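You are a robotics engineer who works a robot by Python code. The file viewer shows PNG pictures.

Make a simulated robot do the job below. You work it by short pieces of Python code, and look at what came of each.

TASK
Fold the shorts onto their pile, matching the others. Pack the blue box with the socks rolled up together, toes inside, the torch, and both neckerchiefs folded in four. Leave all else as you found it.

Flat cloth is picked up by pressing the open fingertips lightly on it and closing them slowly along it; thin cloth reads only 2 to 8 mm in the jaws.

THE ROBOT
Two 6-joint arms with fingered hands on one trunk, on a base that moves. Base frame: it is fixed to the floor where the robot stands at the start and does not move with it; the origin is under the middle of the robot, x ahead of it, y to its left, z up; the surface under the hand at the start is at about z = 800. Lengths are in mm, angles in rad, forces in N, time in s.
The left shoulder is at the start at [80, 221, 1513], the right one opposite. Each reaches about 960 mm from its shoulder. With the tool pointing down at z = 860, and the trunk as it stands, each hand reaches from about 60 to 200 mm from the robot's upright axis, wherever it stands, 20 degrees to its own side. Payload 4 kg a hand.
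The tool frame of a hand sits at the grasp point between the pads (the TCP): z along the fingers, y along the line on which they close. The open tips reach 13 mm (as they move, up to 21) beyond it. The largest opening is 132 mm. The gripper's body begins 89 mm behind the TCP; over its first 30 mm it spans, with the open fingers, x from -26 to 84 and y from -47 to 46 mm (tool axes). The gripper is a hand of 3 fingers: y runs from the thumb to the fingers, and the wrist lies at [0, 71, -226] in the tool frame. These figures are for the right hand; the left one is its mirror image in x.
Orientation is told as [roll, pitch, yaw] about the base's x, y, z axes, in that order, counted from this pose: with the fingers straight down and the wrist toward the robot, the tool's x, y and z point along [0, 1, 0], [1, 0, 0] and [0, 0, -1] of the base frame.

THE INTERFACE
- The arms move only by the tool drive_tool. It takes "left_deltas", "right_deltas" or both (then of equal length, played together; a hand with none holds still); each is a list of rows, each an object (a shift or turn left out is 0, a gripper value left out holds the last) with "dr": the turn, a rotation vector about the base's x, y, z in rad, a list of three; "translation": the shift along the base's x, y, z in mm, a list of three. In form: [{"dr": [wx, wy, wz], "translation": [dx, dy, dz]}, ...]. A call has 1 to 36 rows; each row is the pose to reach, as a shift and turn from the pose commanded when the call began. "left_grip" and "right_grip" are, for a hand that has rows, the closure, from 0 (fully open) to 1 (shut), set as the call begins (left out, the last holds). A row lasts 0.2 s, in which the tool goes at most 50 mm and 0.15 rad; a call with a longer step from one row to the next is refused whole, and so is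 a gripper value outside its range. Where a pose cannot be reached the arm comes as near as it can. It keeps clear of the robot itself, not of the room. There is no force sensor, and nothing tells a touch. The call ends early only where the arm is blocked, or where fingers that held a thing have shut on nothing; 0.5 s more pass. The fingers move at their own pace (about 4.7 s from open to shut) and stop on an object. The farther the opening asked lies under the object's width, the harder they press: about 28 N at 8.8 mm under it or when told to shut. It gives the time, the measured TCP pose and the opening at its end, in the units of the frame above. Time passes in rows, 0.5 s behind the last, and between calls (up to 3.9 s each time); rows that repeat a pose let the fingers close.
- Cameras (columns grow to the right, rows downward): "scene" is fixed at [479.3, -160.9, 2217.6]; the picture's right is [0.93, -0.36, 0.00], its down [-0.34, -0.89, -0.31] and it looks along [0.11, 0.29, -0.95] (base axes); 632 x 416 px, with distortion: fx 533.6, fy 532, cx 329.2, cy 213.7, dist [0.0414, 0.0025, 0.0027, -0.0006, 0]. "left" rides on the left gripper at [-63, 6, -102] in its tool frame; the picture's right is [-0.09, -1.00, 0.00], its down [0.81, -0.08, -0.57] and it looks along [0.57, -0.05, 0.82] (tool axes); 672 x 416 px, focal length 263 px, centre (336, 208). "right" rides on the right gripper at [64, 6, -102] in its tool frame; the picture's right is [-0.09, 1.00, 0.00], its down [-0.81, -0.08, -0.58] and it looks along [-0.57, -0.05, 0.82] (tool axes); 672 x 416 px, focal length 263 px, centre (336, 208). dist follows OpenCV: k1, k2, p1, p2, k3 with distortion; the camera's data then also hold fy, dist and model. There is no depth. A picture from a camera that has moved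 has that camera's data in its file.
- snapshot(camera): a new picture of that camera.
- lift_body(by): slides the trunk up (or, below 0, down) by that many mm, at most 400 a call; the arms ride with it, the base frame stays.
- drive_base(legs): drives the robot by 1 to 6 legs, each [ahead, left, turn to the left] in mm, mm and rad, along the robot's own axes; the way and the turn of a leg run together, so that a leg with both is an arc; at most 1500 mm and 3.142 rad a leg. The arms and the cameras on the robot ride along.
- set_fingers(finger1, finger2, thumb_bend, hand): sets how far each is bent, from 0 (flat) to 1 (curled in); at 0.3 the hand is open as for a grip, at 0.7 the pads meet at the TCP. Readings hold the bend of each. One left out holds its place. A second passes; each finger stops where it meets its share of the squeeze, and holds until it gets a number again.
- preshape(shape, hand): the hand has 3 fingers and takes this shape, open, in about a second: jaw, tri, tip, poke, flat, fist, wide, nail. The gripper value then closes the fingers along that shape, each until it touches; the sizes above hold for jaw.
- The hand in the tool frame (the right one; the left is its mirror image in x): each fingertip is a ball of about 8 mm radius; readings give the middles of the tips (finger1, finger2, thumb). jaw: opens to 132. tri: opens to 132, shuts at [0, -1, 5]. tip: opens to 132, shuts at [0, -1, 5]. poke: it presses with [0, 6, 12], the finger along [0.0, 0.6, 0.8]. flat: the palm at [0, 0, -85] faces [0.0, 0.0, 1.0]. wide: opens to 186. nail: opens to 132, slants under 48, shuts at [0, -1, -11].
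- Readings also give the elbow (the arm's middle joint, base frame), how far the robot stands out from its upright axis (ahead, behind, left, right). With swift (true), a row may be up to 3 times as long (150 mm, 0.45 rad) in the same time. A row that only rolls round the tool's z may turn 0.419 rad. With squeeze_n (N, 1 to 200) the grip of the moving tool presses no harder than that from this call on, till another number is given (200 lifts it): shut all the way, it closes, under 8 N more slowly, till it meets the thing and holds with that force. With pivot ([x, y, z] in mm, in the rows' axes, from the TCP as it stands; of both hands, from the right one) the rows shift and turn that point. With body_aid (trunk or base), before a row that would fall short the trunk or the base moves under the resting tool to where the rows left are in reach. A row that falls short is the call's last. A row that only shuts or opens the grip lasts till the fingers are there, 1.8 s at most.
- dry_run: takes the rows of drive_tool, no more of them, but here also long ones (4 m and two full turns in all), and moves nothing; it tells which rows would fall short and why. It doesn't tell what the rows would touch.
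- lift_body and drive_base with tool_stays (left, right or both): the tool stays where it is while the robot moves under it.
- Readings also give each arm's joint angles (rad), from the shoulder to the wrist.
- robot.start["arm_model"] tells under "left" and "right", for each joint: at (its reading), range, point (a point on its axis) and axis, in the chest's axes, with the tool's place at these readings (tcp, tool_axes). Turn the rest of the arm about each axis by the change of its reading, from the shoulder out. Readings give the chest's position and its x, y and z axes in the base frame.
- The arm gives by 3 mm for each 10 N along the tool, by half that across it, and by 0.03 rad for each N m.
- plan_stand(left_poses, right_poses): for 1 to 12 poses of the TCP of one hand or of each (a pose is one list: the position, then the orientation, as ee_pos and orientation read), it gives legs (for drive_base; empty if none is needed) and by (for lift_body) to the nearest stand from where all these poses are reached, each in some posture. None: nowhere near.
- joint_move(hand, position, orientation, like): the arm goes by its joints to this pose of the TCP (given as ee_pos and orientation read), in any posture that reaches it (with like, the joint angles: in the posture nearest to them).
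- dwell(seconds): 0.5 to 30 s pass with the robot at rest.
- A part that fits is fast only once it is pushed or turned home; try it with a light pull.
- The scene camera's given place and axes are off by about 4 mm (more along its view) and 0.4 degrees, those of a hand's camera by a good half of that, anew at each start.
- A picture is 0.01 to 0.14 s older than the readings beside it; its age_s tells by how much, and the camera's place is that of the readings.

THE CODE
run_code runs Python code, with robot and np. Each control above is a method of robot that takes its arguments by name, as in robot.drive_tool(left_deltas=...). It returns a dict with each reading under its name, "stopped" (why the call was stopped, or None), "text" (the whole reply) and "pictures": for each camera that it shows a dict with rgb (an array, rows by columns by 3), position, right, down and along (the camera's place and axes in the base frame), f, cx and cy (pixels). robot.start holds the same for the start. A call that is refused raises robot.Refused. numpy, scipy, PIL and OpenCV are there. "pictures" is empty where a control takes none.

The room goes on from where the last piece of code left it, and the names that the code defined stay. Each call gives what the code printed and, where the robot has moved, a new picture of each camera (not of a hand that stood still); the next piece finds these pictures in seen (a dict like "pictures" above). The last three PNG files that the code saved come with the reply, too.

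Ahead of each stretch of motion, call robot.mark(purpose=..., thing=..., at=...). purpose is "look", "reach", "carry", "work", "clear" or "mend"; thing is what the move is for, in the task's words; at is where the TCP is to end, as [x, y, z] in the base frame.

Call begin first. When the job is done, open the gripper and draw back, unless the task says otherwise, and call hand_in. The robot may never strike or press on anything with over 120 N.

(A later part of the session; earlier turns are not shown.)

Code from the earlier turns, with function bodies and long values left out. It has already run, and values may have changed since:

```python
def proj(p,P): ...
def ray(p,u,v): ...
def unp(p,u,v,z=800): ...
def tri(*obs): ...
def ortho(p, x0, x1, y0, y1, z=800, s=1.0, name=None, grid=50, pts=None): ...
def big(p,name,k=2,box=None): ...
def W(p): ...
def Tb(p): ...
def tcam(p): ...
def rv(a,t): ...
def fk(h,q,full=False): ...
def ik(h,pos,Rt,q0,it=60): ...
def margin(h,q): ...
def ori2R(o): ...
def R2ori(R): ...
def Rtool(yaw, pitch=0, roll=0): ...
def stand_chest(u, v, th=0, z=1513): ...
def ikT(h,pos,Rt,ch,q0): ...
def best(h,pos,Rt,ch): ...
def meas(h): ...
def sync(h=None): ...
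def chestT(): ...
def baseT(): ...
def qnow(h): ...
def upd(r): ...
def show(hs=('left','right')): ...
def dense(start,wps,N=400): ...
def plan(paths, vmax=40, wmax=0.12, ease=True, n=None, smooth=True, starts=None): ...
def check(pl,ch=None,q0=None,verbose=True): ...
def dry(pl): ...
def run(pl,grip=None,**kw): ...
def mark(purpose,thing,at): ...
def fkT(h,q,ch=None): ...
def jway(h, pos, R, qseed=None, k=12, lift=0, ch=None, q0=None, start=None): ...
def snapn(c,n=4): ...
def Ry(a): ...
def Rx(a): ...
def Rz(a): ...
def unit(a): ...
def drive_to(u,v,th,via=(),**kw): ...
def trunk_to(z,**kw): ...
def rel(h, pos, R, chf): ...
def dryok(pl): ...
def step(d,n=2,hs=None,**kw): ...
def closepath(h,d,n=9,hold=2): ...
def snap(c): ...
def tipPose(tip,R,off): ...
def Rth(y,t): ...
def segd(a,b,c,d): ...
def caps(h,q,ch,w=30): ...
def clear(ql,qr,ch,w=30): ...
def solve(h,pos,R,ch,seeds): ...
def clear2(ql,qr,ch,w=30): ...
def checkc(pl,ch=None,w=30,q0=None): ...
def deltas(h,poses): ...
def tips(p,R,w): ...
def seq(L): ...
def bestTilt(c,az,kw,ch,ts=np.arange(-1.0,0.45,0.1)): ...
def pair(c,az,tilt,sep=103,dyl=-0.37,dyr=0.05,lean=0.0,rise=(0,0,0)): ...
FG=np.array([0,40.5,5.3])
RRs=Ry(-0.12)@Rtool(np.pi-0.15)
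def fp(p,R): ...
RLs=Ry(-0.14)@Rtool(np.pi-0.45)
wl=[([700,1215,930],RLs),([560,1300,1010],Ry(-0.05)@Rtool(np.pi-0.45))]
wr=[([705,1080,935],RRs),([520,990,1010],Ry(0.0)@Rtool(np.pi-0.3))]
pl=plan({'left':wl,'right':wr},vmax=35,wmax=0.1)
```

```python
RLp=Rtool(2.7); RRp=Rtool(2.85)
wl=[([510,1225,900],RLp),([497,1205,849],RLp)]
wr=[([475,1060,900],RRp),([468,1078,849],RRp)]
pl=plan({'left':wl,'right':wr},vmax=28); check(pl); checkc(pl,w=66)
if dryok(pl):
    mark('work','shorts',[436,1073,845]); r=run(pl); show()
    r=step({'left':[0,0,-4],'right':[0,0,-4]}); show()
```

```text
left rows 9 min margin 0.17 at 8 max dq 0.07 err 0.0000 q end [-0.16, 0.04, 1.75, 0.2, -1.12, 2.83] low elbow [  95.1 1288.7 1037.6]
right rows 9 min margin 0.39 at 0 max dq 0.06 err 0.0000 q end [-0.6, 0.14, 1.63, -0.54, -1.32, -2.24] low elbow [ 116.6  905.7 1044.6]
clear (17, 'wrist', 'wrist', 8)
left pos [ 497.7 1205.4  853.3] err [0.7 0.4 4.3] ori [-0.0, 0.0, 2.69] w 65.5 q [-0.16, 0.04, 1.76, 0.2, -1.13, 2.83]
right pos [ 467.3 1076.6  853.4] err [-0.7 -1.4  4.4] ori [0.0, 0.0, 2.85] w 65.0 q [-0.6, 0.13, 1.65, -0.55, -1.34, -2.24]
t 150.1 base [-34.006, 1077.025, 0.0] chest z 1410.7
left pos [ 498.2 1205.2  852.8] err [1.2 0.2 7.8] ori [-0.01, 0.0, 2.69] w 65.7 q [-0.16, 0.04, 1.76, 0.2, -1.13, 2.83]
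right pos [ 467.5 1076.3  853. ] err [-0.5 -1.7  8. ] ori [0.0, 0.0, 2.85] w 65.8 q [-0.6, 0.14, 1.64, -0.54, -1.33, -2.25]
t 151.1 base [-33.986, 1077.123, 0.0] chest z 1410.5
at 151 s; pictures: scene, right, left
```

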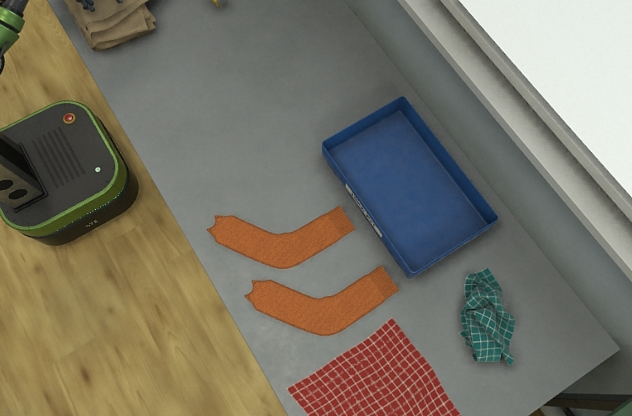

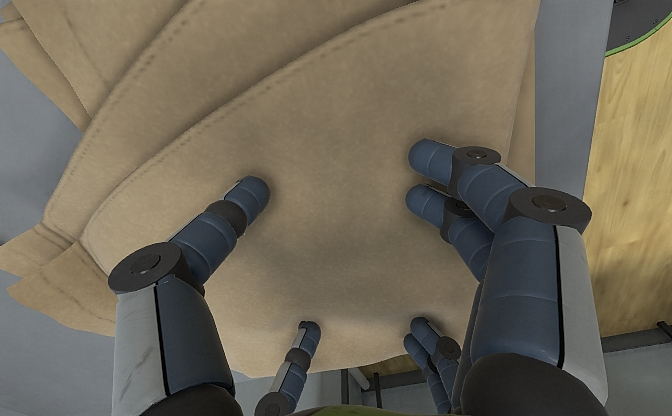

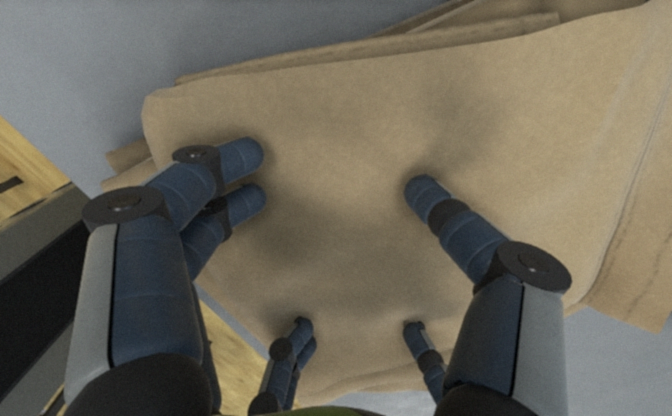

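```python
a=0.11
wl=[([497,1205,853.2],RLp),([450,1201,853.2],Rz(a)@RLp)]
wr=[([468,1078,853.2],RRp),([435,1072,853.2],Rz(a)@RRp)]
pl=plan({'left':wl[1:],'right':wr[1:]},vmax=8,starts={'left':(np.array(wl[0][0]),RLp),'right':(np.array(wr[0][0]),RRp)})
for h,w in(('left',wl),('right',wr)): pl[h]=[(np.array(w[0][0],float),w[0][1])]*2+pl[h]
check(pl)
if dryok(pl):
    r=run(pl); show()
    S=snapn('scene'); ortho(S,300,750,800,1250,z=835,name='a.png',s=2)
```

```text
left rows 10 min margin -0.01 at 9 max dq 0.03 err 0.0001 q end [-0.21, -0.07, 1.88, 0.09, -1.12, 3.01] low elbow [  49.2 1294.3 1034.4]
right rows 10 min margin 0.67 at 9 max dq 0.02 err 0.0002 q end [-0.61, 0.05, 1.74, -0.49, -1.3, -2.34] low elbow [  86.   888.  1038.7]
left pos [ 450.9 1200.2  854.9] err [ 0.9 -0.8  1.7] ori [0.0, 0.01, 2.8] w 65.3 q [-0.22, -0.09, 1.91, 0.09, -1.12, 3.01]
right pos [ 436.  1072.2  855.1] err [1.  0.2 1.9] ori [-0.0, 0.0, 2.96] w 65.4 q [-0.62, 0.04, 1.77, -0.5, -1.31, -2.33]
t 153.7 base [-33.986, 1077.123, 0.0] chest z 1410.3
at 154 s; pictures: scene, right, left, a.png
```

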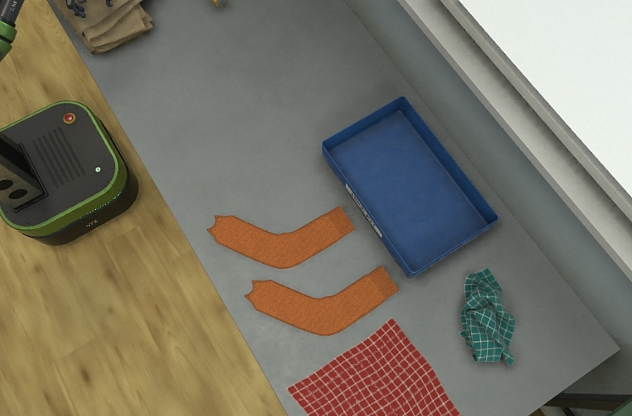

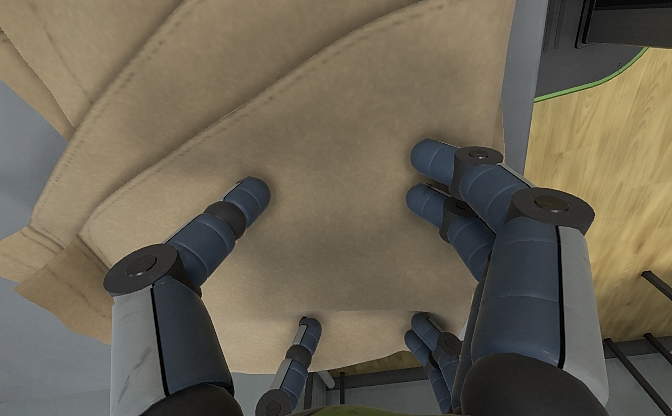

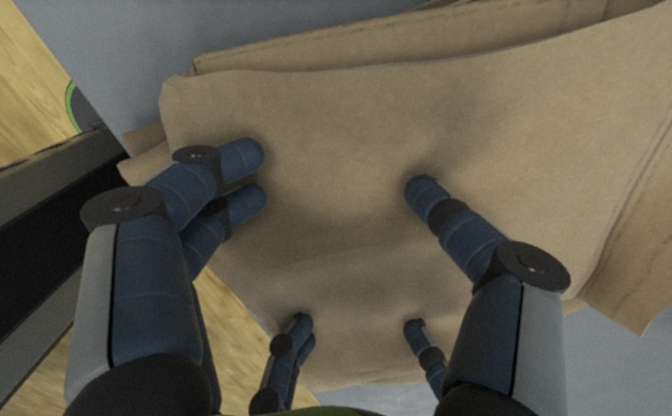

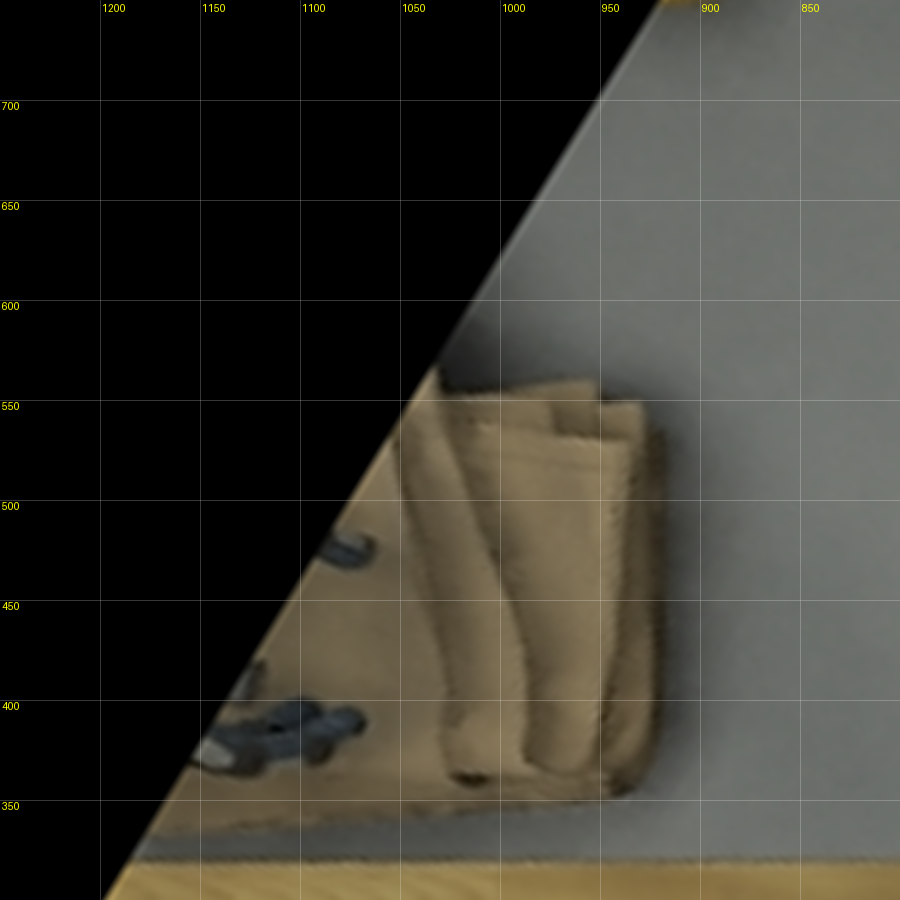

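```python
RLq=Ry(-0.6)@Rtool(2.15)
wl=[([445,1205,895],Rtool(2.7)),([360,1215,905],Ry(-0.3)@Rtool(2.4)),([300,1200,855],Ry(-0.55)@Rtool(2.2)),([298,1195,820],RLq)]
pl=plan({'left':wl},vmax=16,wmax=0.07); check(pl); checkc(pl,w=30); print(tips(np.array([298,1195,820.]),RLq,0))
if dryok(pl):
    mark('mend','the pile of shorts',[352,1195,820])
    a={'left':pl['left'][:3]}; b={'left':pl['left'][3:]}
    r=run(a); r=run(b,grip={'left':0.93}); show()
    Le=snapn('left'); ortho(Le,280,750,850,1330,z=822,name='o1.png',s=2)
```

```text
left rows 19 min margin 0.01 at 0 max dq 0.12 err 0.0002 q end [-0.41, -0.71, 2.04, 0.76, -0.3, 1.76] low elbow [  32.  1298.6 1033.8]
clear (19, 'wrist', 'wrist', 0)
[[ 289.3 1194.7  807.6]
 [ 305.9 1207.8  819. ]
 [ 304.4 1187.7  819.1]]
left pos [ 297.2 1194.7  819.8] err [-0.8 -0.3 -0.2] ori [-0.53, 0.31, 2.07] w 8.5 q [-0.44, -0.72, 2.05, 0.71, -0.27, 1.81]
right pos [ 435.7 1072.2  855.2] err [0.7 0.2 2. ] ori [-0.0, 0.0, 2.96] w 66.2 q [-0.62, 0.04, 1.77, -0.5, -1.31, -2.33]
t 158.7 base [-33.986, 1077.123, 0.0] chest z 1410.3
at 159 s; pictures: scene, left, o1.png
```

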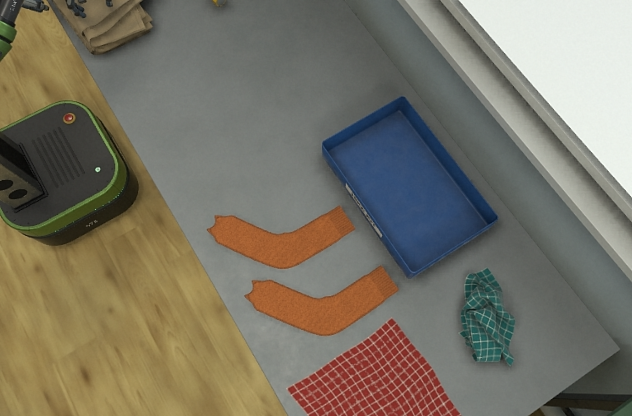

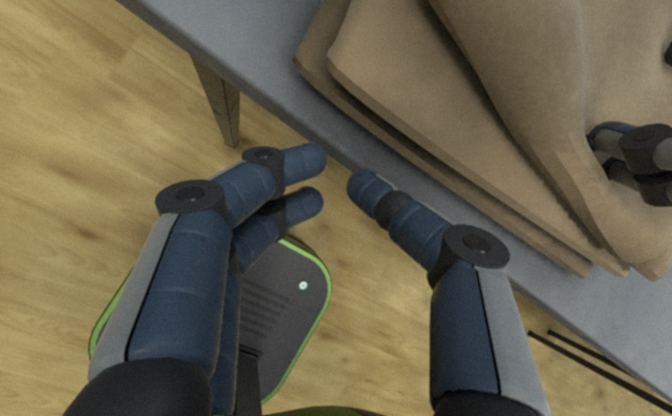

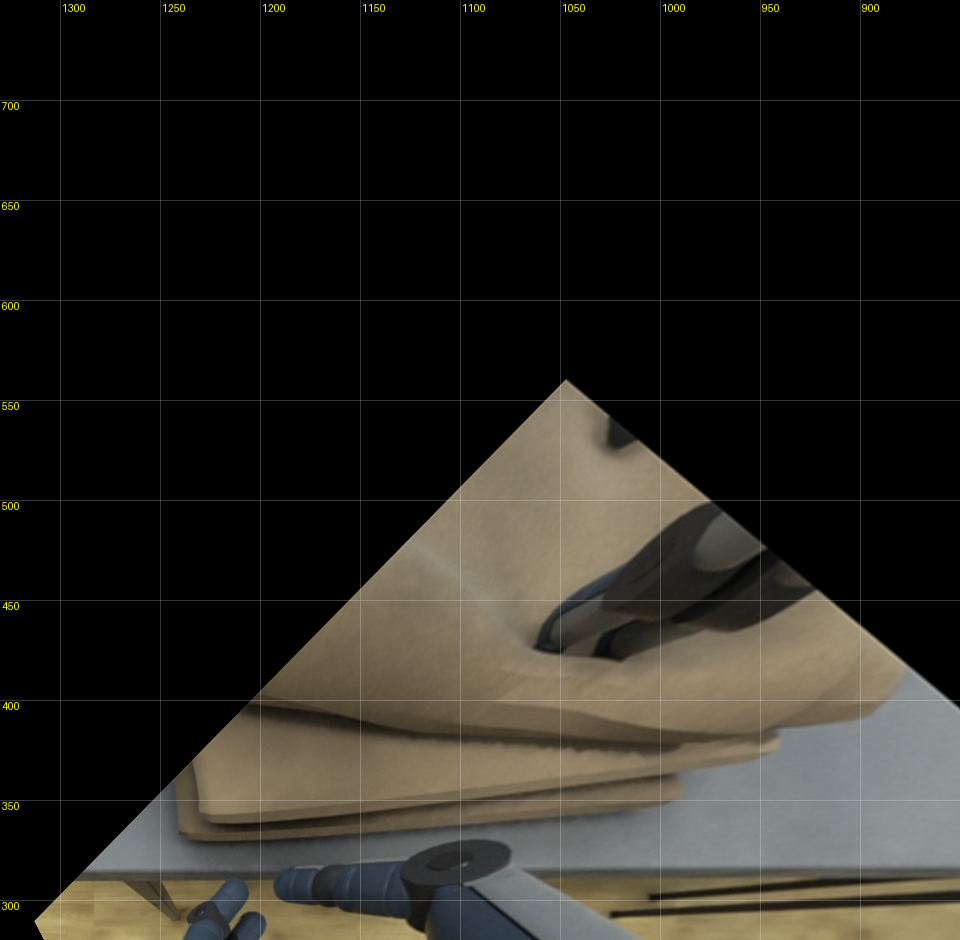

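```python
RLq=Ry(-0.35)@Rtool(2.15); print(tips(np.array([351,1195,821.]),RLq,8))
pl=plan({'left':[([308,1195,822],Ry(-0.4)@Rtool(2.15)),([320,1195,821],RLq),([351,1195,821],RLq)]},vmax=8,wmax=0.06); check(pl); checkc(pl,w=10)
if dryok(pl):
    r=run(pl); show()
    Le=snapn('left'); ortho(Le,280,750,850,1330,z=822,name='o1.png',s=2); S=snapn('scene'); ortho(S,300,750,800,1250,z=820,name='a.png',s=2)
```

```text
[[ 337.5 1198.1  810.4]
 [ 356.3 1211.2  817.3]
 [ 359.  1184.4  819.3]]
left rows 11 min margin 0.45 at 0 max dq 0.10 err 0.0002 q end [-0.22, -0.48, 2.04, 0.59, -0.8, 2.0] low elbow [ -96.6 1327.1 1060.2]
clear (41, 'th1', 'fing1', 10)
left pos [ 347.6 1195.1  821. ] err [-3.4  0.1  0. ] ori [-0.29, 0.19, 2.11] w 9.6 q [-0.22, -0.5, 2.06, 0.6, -0.8, 2.0]
right pos [ 435.3 1072.2  855. ] err [0.3 0.2 1.8] ori [-0.0, 0.01, 2.96] w 65.0 q [-0.62, 0.04, 1.77, -0.5, -1.31, -2.33]
t 161.5 base [-34.084, 1077.143, 0.0] chest z 1410.3
at 162 s; pictures: scene, left, o1.png, a.png
```

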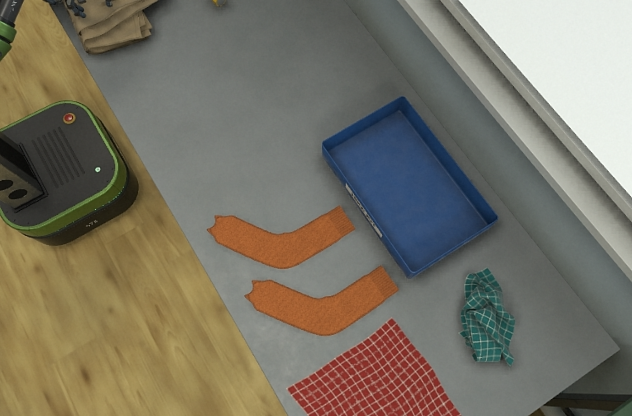

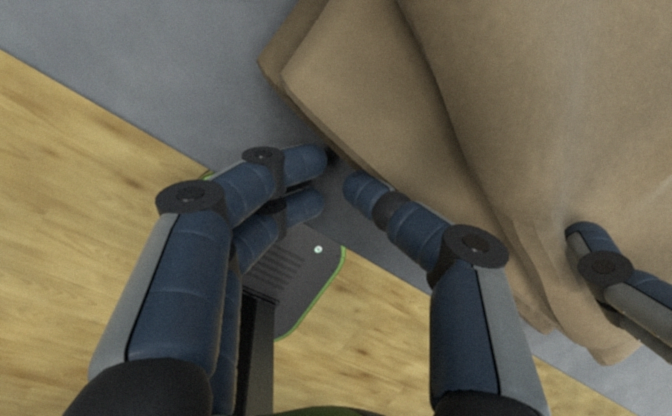

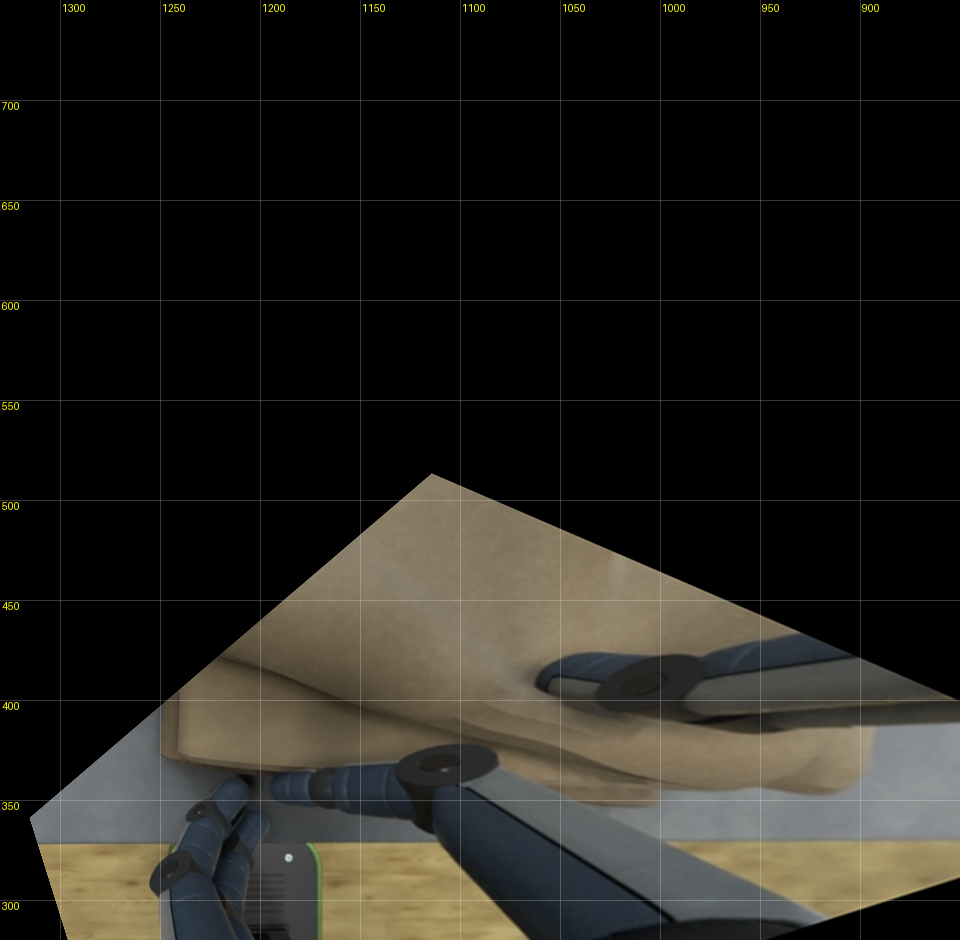

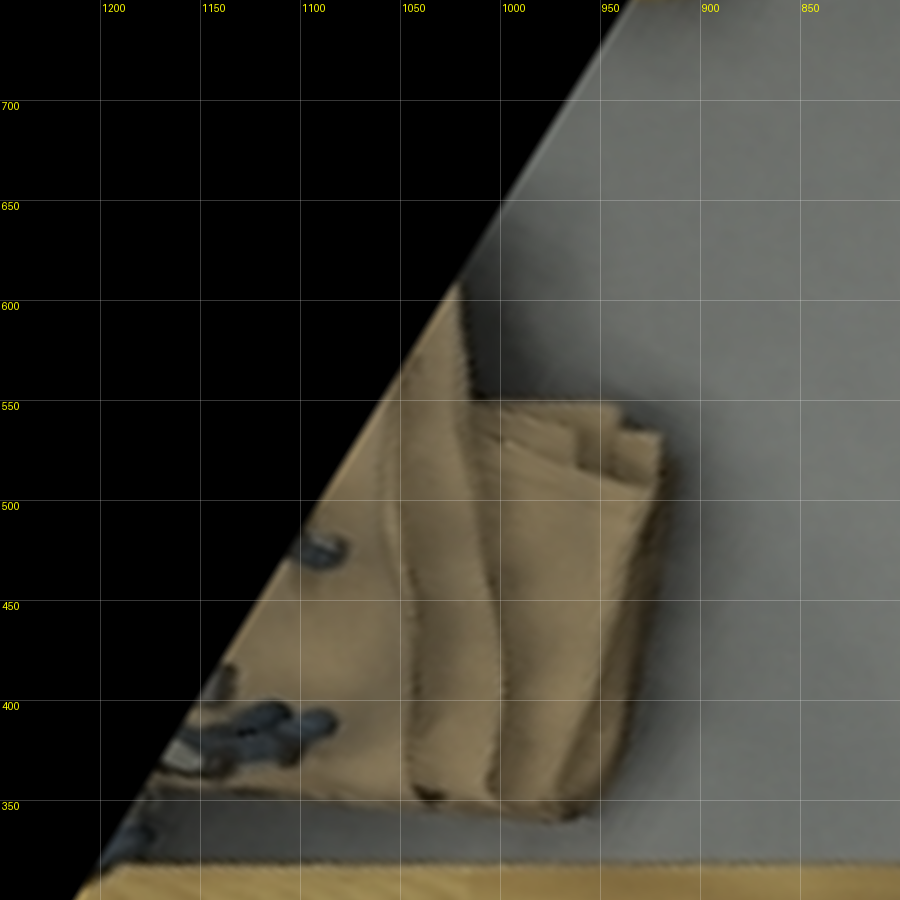

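```python
wl=[([335,1200,850],Ry(-0.35)@Rtool(2.15)),([380,1250,960],Ry(-0.2)@Rtool(2.2)),([480,1290,1030],Ry(-0.05)@Rtool(2.4))]
wr=[([436,1070,885],Rtool(2.95)),([460,1030,970],Rtool(2.9)),([500,990,1030],Rtool(2.85))]
pl=plan({'left':wl,'right':wr},vmax=35,wmax=0.1); check(pl); checkc(pl,w=66)
if dryok(pl):
    mark('clear','shorts',wr[-1][0]); r=run(pl,grip={'left':0.3,'right':0.3}); show()
    Le=snapn('left'); Re=snapn('right'); ortho(Le,300,750,850,1330,z=830,name='o1.png',s=2); ortho(Re,300,750,850,1330,z=830,name='o2.png',s=2)
```

```text
left rows 11 min margin 0.22 at 5 max dq 0.15 err 0.0001 q end [0.11, 0.17, 2.14, 0.51, -1.74, 2.52] low elbow [  56.1 1298.8 1034.2]
right rows 11 min margin 0.32 at 10 max dq 0.06 err 0.0000 q end [-0.37, 0.27, 2.01, -0.41, -1.69, -2.65] low elbow [  87.4  888.9 1038.6]
clear (28, 'th1', 'fing1', 0)
left pos [ 479.9 1289.7 1030. ] err [-0.1 -0.3  0. ] ori [-0.03, 0.04, 2.4] w 92.0 q [0.11, 0.16, 2.17, 0.52, -1.74, 2.52]
right pos [ 500.6  990.7 1029.3] err [ 0.6  0.7 -0.7] ori [-0.0, 0.0, 2.85] w 95.2 q [-0.38, 0.26, 2.03, -0.42, -1.7, -2.65]
t 165.5 base [-33.986, 1077.123, 0.0] chest z 1410.3
at 166 s; pictures: scene, right, left, o1.png, o2.png
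```

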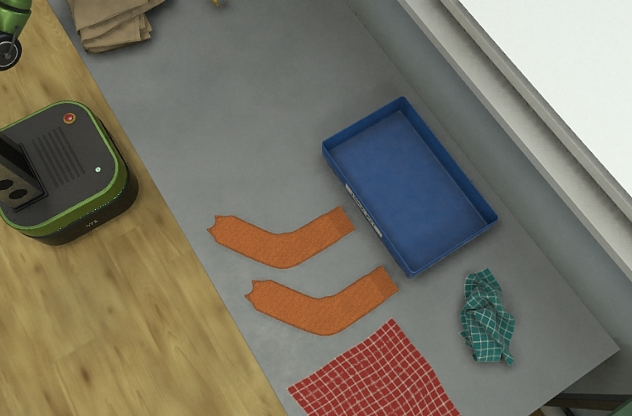

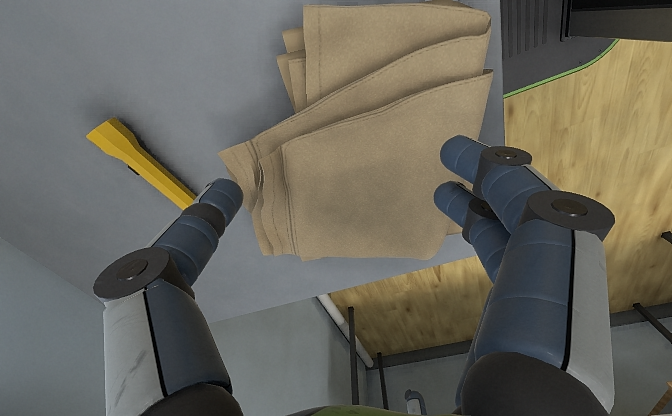

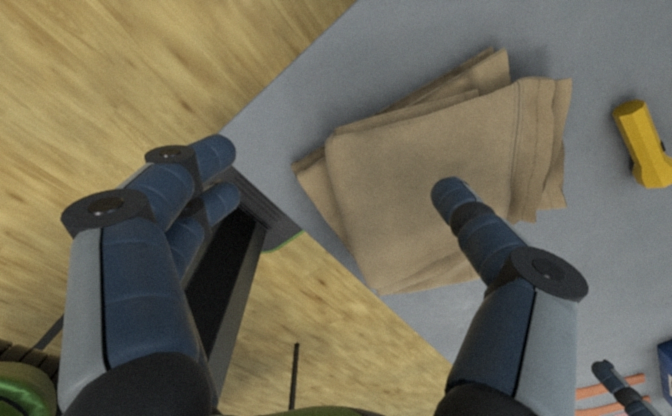

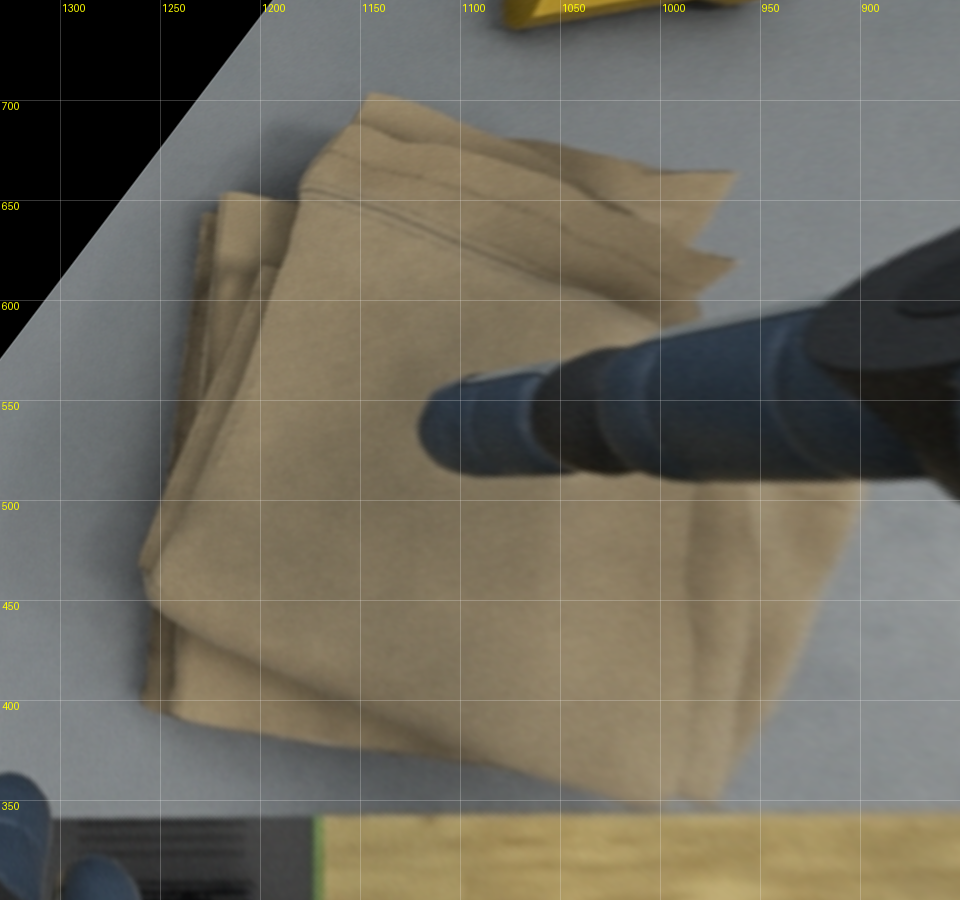

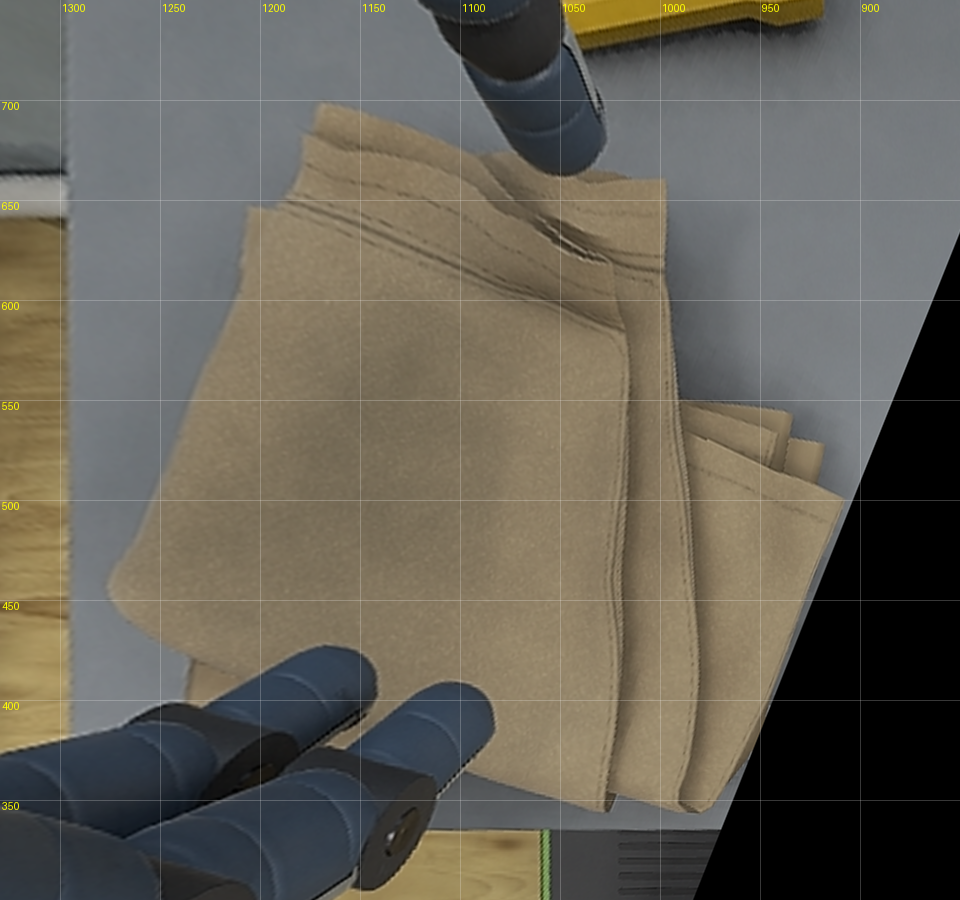

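```python
S=snapn('scene')
big(Le,'o1.png',4,(270,30,600,310)); big(Re,'o2.png',4,(200,0,530,280)); ortho(S,300,750,800,1250,z=825,name='a.png',s=2)
print('left end',tri((Le,326,143),(Re,431,259)))
print('right end outer',tri((Le,375,291),(Re,493,72)), tri((S,*proj(S,[347,1038,825])),(Re,493,72)))
print('waist far corner',tri((Le,572,79),(Re,262,255)))
print('pile fl',tri((Le,300,172),(Re,463,232)))
for z in(812,825): print(z,'pile fl',unp(Le,293,168,z),unp(Le,300,172,z),'back left',unp(Le,507,49,z),unp(Le,493,47,z),'hem corners',unp(Re,283,32,z),unp(Re,277,57,z))
```

```text
left end (array([ 452.5, 1258. ,  847. ]), [0.407098621600609, 0.35478487142200144])
right end outer (array([ 359.8, 1018.9,  858.1]), [2.174775950228614, 4.538129473784117]) (array([ 347.6, 1025.7,  838.5]), [0.11507925601381426, 0.36020265701679405])
waist far corner (array([ 689.8, 1155.9,  848.2]), [3.475952329197632, 1.7625457848437291])
pile fl (array([ 396.4, 1242.3,  825. ]), [1.19375287028158, 1.1739389147108075])
812 pile fl [ 389.9 1248.4  812. ] [ 393.2 1238.3  812. ] back left [ 663.8 1208.5  812. ] [ 652.1 1219.7  812. ] hem corners [529.8 918.2 812. ] [546.2 935.2 812. ]
825 pile fl [ 394.9 1252.1  825. ] [ 398.1 1242.4  825. ] back left [ 657.7 1213.8  825. ] [ 646.5 1224.6  825. ] hem corners [527.6 918.7 825. ] [543.3 935.1 825. ]
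at 166 s; pictures: o1.png, o2.png, a.png
```

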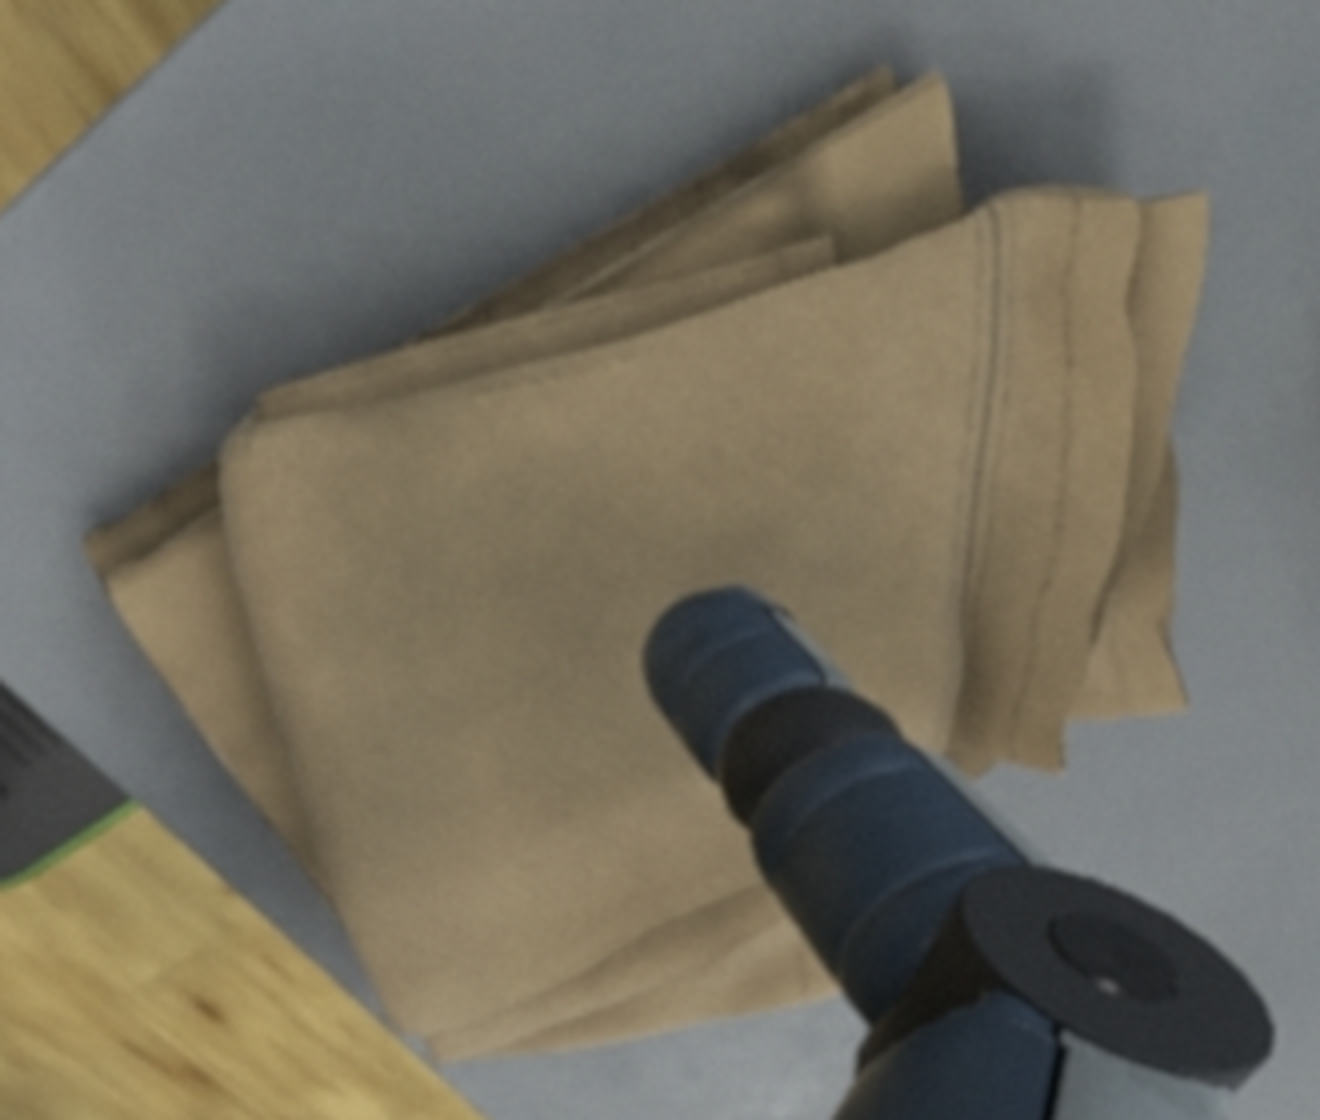

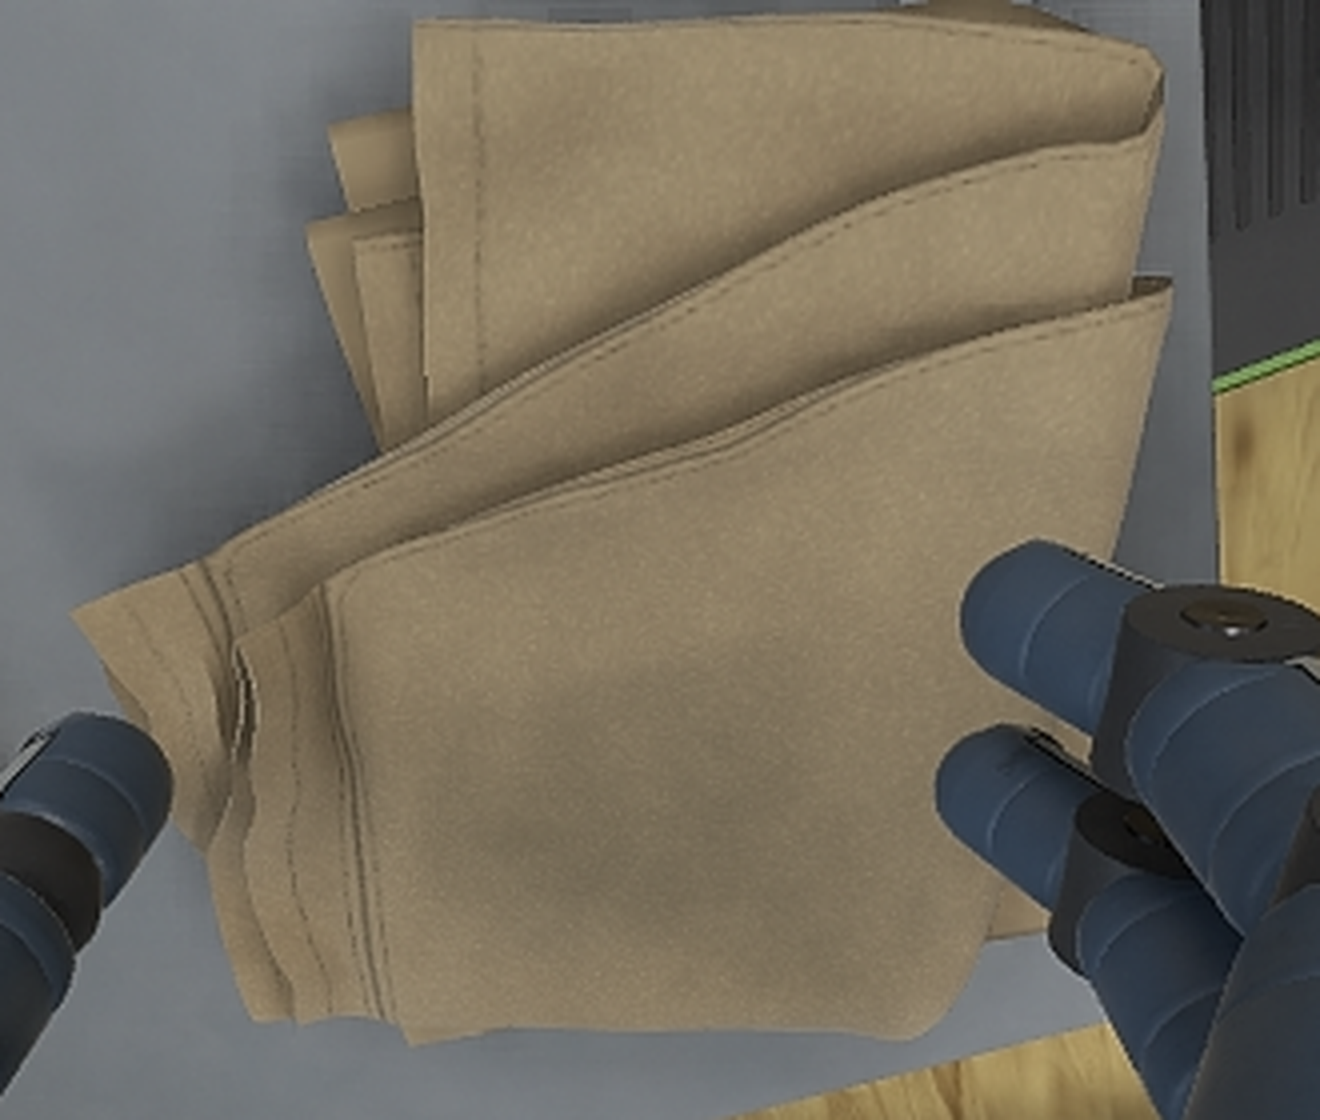

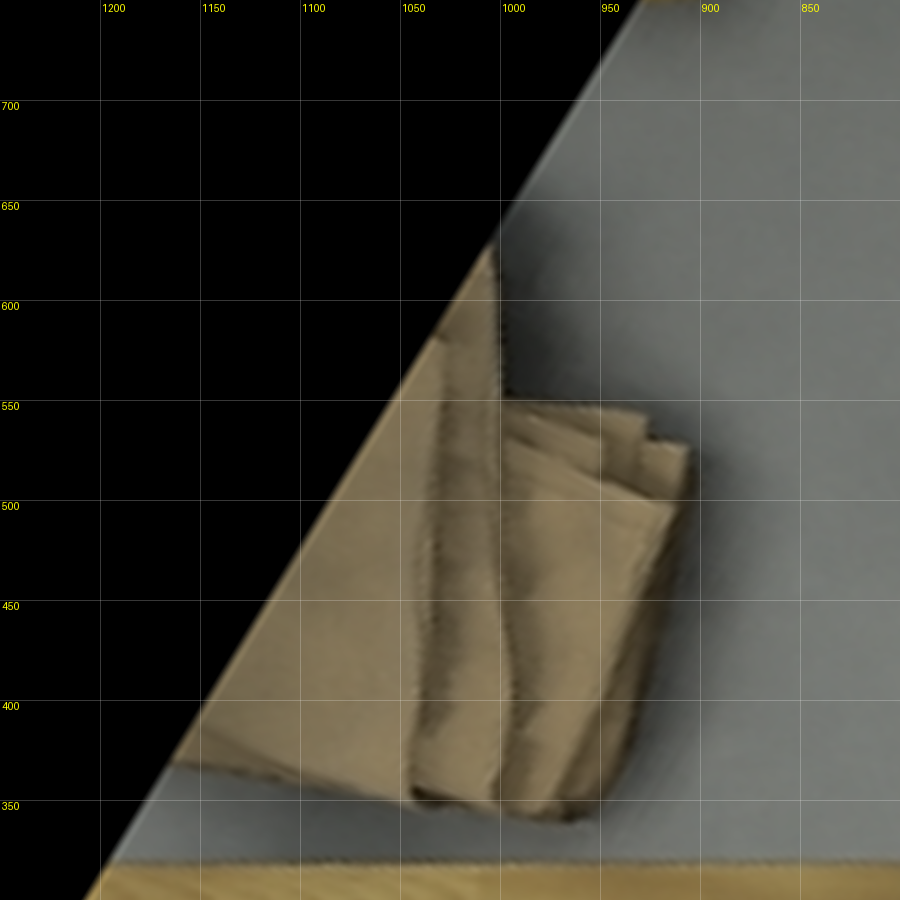

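```python
mark('mend','the pile of shorts',[548,927,815])
r=drive_to(-55,950,0); snap('scene'); sync(); show()
RRq=Rtool(2.8)
wr=[([518,870,900],RRq),([522,880,835],RRq),([523,884,815.5],RRq)]
pl=plan({'right':wr},vmax=20,wmax=0.08); check(pl)
if dryok(pl):
    r=run(pl,grip={'right':0.95}); show(['right'])
    Re=snapn('right'); ortho(Re,400,650,820,1080,z=808,name='o2.png',s=3,pts=tips(*meas('right'),7))
```

```text
left pos [ 459.8 1164.7 1029.7] err [0. 0. 0.] ori [-0.03, 0.04, 2.4] w 92.0 q [0.11, 0.16, 2.17, 0.52, -1.74, 2.52]
right pos [ 480.5  865.4 1029.1] err [0. 0. 0.] ori [0.0, 0.01, 2.85] w 95.2 q [-0.38, 0.26, 2.03, -0.42, -1.7, -2.64]
t 167.6 base [-55.692, 950.919, 0.001] chest z 1410.2
right rows 13 min margin 0.34 at 0 max dq 0.06 err 0.0000 q end [-0.39, 0.24, 1.4, -0.49, -1.13, -2.32] low elbow [ 134.9  774.5 1053.9]
right pos [522.1 883.  815.6] err [-0.9 -1.   0.1] ori [0.0, -0.0, 2.8] w 7.0 q [-0.39, 0.22, 1.43, -0.49, -1.14, -2.32]
t 170.7 base [-55.692, 950.919, 0.001] chest z 1410.3
at 171 s; pictures: scene, right, left, o2.png
```

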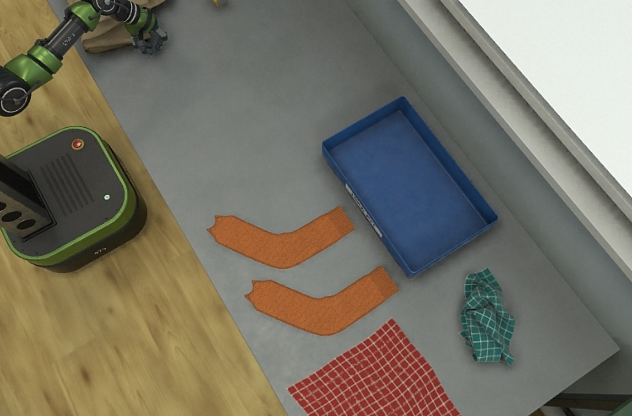

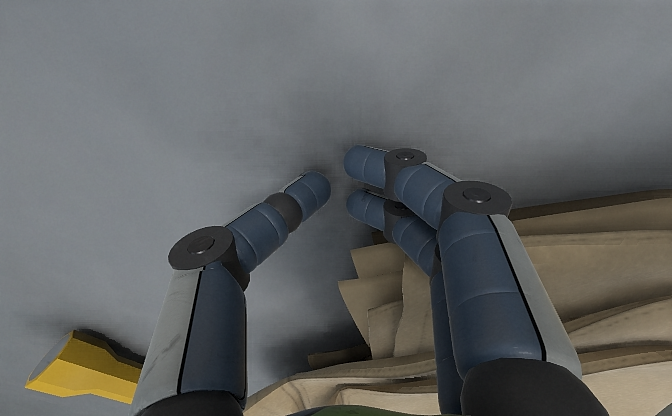

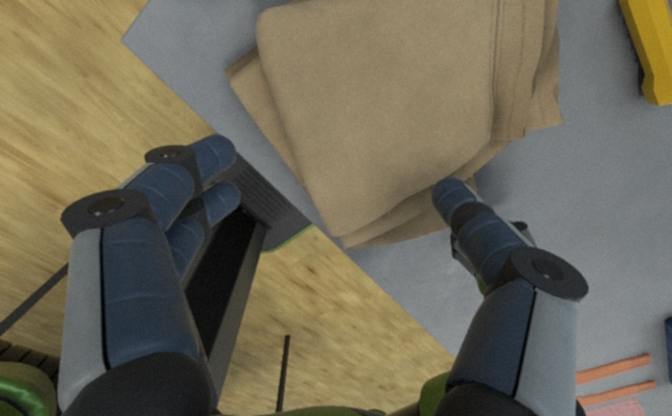

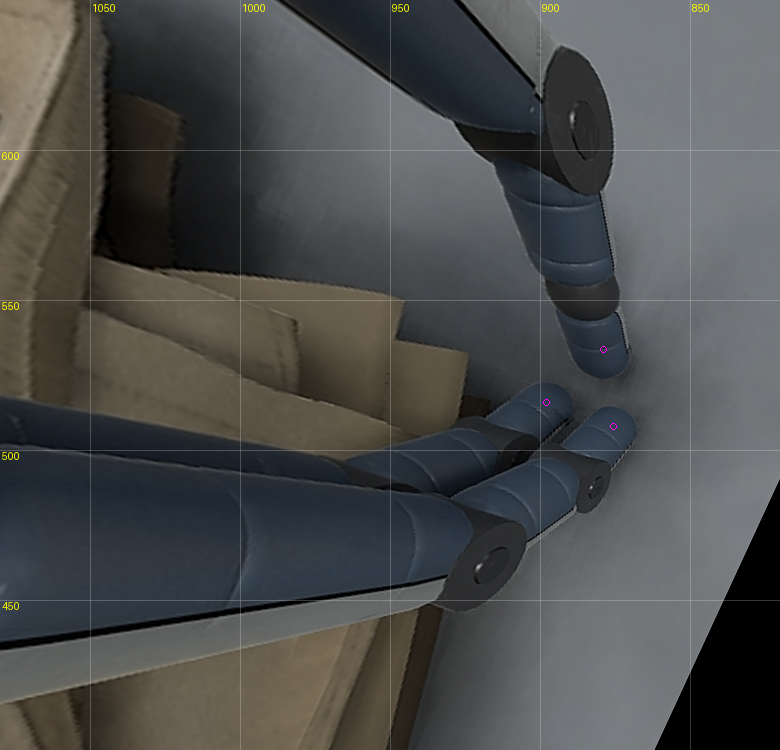

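```python
pl=plan({'right':[([511,895,815],RRq),([538,923,815],RRq)]},vmax=7,smooth=False); r=run(pl); show(['right'])
Le=snapn('left'); ortho(Le,300,750,850,1330,z=825,name='o1.png',s=2); S=snapn('scene'); ortho(S,300,750,800,1250,z=820,name='a.png',s=2)
```

```text
right pos [537.3 921.5 815.2] err [-0.7 -1.5  0.2] ori [0.0, -0.0, 2.8] w 6.6 q [-0.45, 0.31, 1.31, -0.52, -1.14, -2.25]
t 173.0 base [-55.692, 950.919, 0.001] chest z 1410.2
at 173 s; pictures: scene, right, o1.png, a.png
```

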